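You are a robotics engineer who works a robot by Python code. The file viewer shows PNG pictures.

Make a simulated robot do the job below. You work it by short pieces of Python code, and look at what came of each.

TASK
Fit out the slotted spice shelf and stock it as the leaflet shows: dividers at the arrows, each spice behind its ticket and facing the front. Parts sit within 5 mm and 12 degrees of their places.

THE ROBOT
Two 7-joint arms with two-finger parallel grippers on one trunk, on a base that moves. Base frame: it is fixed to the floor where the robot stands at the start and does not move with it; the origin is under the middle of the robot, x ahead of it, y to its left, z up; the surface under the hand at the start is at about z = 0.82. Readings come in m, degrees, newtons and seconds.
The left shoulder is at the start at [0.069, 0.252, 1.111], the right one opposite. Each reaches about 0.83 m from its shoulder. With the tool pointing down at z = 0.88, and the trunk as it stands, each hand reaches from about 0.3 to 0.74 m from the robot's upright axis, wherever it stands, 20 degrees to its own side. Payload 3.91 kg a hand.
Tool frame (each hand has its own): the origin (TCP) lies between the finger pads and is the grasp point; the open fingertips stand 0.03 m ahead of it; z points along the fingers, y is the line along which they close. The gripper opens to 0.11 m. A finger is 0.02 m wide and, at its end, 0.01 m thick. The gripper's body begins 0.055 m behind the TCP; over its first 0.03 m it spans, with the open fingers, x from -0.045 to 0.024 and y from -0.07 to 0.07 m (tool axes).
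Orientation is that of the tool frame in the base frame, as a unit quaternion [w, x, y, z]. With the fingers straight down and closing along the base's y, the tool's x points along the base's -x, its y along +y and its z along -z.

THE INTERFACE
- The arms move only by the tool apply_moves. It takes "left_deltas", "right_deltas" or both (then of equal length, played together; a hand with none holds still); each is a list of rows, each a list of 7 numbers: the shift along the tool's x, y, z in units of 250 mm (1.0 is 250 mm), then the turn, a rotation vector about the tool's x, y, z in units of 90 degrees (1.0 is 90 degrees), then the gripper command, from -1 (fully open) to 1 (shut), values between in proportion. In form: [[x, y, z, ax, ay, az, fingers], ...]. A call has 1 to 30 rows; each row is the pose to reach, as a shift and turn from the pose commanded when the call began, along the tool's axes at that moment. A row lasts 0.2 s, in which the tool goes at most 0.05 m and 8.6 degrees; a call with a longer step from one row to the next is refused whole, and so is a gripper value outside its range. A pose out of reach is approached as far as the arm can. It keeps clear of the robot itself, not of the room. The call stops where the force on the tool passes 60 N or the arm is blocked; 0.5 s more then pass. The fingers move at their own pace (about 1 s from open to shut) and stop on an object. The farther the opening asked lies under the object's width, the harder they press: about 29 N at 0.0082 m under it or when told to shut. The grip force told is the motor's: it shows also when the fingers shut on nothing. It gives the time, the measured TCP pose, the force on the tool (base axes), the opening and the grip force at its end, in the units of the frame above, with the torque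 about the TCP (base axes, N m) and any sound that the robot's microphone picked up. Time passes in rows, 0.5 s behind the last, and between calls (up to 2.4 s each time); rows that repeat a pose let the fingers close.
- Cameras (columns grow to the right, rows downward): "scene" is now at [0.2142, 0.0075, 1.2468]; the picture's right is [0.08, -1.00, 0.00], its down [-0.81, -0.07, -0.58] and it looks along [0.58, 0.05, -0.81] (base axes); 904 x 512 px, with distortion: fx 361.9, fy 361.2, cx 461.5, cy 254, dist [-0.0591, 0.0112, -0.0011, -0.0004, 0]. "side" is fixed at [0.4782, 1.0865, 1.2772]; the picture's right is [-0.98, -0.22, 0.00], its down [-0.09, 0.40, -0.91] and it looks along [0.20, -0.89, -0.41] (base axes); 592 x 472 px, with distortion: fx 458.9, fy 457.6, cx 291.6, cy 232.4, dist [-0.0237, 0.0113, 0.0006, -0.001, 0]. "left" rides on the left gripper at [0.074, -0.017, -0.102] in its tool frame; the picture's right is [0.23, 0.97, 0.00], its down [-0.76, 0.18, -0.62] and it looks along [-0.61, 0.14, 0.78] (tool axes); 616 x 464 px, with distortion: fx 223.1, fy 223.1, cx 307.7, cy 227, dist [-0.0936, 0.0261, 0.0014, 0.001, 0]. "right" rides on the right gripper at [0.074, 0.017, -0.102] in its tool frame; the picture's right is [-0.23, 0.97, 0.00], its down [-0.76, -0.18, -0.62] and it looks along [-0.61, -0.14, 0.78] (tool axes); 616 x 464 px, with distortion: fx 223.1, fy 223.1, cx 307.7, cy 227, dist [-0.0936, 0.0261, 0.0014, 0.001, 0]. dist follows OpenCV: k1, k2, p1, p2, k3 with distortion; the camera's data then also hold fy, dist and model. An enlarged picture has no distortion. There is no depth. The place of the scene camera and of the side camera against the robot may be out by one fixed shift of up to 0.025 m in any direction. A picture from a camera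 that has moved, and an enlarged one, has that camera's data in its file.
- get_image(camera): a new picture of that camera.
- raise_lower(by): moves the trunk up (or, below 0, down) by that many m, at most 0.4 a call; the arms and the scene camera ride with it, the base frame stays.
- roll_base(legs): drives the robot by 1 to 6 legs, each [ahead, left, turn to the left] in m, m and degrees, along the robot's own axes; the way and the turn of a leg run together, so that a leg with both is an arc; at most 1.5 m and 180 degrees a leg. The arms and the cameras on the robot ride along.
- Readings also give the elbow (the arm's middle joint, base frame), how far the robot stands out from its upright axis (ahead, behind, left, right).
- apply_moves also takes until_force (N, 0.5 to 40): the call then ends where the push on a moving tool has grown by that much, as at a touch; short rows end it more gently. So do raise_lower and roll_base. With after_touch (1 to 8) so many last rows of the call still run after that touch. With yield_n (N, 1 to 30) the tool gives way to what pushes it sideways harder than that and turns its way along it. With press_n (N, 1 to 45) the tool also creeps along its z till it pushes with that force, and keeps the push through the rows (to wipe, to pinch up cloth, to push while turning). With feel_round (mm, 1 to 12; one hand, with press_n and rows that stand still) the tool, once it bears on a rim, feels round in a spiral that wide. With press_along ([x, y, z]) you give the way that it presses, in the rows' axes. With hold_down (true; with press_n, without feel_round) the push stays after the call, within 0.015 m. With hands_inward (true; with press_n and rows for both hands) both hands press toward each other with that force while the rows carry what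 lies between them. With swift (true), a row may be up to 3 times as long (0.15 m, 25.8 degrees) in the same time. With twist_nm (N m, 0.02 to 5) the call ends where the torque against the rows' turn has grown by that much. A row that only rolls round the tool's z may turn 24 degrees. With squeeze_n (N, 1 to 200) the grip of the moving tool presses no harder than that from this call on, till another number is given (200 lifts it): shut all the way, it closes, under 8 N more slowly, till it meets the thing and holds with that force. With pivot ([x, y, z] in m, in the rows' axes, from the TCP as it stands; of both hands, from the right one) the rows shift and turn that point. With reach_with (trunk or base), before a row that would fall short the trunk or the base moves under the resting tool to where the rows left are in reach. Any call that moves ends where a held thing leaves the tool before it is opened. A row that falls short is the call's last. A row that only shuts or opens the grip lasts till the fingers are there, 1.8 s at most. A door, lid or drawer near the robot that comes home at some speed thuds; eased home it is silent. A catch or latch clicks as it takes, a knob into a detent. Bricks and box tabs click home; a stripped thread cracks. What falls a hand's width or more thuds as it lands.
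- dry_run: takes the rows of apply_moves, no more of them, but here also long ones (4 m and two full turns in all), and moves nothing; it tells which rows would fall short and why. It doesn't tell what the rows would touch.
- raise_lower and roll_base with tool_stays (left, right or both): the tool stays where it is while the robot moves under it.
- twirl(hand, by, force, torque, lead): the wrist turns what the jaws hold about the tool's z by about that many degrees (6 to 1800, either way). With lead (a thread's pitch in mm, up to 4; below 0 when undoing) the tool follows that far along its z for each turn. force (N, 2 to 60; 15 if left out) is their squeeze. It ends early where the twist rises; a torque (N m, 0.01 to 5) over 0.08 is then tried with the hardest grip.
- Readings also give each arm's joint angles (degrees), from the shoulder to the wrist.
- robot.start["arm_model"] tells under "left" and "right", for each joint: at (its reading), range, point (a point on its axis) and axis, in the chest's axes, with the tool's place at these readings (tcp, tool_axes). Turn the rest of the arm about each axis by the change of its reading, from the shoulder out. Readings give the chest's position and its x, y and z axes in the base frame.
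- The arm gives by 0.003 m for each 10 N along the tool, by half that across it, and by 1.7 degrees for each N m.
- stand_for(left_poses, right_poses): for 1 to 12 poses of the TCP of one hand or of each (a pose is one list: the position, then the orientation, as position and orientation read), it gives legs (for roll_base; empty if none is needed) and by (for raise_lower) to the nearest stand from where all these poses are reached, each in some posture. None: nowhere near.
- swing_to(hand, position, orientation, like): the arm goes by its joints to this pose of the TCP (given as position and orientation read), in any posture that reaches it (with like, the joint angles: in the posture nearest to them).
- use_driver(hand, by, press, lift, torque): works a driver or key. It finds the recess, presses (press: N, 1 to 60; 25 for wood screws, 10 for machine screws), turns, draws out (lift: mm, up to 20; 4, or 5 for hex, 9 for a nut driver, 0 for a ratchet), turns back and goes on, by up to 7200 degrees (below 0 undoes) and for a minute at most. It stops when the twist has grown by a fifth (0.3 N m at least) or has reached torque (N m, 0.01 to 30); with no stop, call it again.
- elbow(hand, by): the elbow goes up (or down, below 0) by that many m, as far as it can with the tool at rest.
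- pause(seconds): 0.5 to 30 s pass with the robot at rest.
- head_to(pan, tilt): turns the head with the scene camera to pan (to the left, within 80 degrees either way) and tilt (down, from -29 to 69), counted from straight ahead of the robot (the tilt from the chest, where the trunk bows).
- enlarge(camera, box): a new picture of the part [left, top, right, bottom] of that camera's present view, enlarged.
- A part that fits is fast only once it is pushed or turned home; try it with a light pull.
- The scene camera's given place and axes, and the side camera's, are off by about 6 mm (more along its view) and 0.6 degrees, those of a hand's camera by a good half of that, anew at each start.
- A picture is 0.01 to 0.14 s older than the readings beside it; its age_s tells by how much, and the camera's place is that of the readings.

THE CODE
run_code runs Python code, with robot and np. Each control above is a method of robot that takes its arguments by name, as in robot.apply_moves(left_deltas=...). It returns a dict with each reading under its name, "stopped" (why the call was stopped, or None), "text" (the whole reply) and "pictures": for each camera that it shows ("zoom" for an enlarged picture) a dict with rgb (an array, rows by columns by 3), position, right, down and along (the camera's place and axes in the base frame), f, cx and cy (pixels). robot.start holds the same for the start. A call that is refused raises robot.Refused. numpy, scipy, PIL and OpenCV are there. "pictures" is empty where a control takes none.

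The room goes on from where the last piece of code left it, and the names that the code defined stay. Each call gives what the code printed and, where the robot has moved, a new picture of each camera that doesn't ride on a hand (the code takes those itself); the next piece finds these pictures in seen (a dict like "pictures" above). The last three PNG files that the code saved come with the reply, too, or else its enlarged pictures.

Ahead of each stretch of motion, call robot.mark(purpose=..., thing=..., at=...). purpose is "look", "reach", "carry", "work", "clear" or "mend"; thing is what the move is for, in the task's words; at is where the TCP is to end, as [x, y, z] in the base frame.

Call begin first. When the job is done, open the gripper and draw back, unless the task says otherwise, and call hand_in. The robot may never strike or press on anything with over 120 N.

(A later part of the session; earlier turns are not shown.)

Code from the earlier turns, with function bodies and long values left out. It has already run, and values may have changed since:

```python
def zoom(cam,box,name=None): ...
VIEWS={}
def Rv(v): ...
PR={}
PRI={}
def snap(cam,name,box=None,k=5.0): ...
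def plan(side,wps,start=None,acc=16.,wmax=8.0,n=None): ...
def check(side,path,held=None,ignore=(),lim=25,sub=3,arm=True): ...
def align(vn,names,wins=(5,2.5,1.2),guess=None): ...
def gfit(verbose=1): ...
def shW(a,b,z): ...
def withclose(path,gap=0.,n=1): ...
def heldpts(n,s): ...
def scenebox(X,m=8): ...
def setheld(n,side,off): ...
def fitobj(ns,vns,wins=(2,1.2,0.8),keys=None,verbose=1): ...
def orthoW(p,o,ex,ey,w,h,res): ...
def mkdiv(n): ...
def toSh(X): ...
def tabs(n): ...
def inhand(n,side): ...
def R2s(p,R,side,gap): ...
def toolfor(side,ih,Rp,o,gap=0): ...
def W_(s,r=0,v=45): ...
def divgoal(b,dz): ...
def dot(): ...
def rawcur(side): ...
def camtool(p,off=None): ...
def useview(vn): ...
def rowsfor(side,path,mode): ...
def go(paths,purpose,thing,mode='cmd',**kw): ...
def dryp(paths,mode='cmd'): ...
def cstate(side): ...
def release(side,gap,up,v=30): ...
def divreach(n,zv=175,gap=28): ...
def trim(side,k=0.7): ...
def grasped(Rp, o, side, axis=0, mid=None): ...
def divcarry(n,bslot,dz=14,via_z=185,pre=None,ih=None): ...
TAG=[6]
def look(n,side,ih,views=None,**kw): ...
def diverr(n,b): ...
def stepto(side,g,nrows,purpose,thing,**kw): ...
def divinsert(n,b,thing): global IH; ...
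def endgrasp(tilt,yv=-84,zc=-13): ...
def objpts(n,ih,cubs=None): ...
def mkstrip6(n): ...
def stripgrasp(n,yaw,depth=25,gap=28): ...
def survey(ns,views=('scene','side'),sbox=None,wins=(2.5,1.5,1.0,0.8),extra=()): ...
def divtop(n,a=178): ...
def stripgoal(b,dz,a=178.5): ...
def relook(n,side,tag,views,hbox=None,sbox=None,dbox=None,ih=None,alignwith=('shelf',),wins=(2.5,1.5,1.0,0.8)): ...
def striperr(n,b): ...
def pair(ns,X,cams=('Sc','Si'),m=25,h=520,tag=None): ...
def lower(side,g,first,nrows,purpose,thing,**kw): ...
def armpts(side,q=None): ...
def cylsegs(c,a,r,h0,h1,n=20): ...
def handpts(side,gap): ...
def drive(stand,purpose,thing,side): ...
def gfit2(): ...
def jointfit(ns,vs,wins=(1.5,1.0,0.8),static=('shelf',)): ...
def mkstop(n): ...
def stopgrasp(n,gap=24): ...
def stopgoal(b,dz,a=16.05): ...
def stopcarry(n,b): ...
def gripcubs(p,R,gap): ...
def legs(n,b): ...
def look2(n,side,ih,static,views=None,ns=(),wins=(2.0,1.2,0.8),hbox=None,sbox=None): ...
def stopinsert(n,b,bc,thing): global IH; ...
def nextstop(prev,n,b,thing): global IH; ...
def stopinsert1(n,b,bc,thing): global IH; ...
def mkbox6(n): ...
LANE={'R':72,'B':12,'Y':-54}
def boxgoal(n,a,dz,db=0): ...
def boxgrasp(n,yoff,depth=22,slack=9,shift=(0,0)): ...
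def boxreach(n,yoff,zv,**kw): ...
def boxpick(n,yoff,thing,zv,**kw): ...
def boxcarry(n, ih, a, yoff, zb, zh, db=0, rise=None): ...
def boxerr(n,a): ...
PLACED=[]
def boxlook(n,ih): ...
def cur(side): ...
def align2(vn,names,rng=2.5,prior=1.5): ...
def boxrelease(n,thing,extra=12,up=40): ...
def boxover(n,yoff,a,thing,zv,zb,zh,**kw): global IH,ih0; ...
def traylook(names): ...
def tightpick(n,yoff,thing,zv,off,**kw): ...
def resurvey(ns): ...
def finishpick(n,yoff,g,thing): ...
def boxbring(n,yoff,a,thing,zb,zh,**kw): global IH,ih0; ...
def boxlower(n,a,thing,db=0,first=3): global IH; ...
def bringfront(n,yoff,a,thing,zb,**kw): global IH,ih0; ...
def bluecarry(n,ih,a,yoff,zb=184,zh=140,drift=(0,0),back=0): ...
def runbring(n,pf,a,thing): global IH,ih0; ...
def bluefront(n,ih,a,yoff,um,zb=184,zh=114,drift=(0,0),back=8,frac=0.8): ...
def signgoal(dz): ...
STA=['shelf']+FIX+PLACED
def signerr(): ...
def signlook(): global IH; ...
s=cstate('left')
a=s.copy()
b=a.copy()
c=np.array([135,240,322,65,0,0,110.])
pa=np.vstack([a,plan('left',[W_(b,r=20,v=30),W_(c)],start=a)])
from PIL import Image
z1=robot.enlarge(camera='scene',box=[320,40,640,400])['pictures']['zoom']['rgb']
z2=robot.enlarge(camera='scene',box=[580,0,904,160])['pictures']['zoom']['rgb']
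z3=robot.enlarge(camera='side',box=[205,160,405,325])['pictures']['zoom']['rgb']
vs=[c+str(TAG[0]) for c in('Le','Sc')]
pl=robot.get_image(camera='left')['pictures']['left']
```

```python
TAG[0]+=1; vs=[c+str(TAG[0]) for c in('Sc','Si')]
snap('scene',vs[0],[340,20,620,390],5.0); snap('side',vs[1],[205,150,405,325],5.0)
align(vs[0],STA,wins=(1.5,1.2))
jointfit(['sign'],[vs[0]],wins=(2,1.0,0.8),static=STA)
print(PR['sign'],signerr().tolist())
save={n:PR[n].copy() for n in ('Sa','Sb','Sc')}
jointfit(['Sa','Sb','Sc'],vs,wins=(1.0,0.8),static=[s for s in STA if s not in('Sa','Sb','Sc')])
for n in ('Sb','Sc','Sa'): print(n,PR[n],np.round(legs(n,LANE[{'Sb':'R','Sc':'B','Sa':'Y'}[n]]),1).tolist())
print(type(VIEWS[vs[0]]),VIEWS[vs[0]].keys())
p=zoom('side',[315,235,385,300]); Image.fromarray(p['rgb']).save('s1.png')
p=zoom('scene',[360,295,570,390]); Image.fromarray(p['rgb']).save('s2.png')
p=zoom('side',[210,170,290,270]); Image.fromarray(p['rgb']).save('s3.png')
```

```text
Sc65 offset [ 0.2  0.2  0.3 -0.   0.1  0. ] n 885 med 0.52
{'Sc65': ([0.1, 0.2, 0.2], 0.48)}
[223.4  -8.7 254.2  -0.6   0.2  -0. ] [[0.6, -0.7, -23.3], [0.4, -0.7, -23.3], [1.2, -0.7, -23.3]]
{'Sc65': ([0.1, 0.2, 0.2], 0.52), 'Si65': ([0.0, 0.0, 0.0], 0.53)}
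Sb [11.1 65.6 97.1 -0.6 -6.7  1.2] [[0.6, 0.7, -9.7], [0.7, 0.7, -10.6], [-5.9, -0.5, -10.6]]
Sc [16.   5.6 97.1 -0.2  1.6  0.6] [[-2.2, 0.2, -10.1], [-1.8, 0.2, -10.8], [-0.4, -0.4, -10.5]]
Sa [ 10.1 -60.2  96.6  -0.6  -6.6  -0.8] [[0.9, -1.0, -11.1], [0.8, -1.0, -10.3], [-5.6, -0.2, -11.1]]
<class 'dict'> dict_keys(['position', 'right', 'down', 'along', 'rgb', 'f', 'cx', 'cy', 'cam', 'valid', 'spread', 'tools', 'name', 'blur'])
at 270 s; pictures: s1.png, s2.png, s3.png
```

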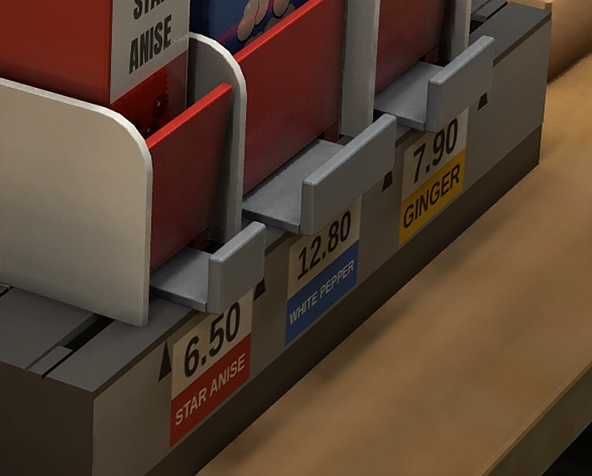

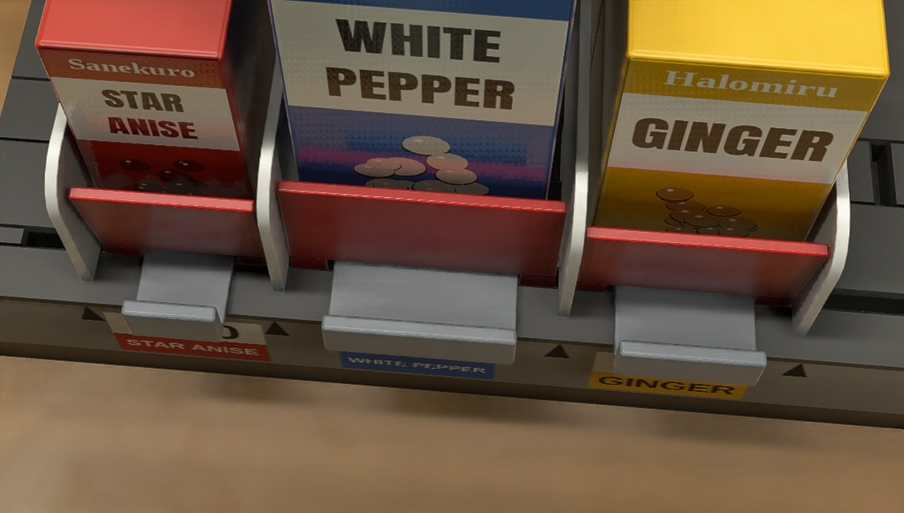

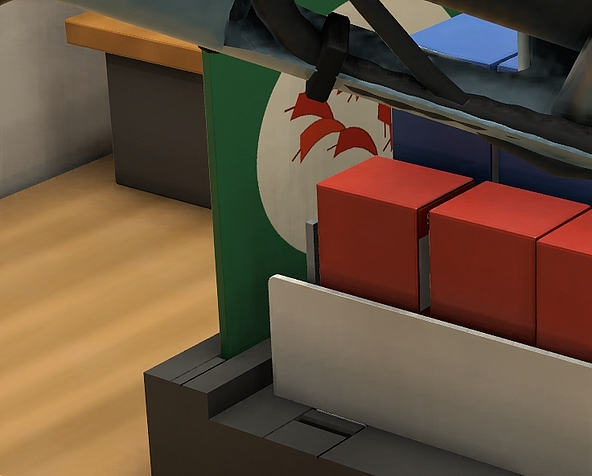

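Request:
hand_in()

```text
Handed in.
```

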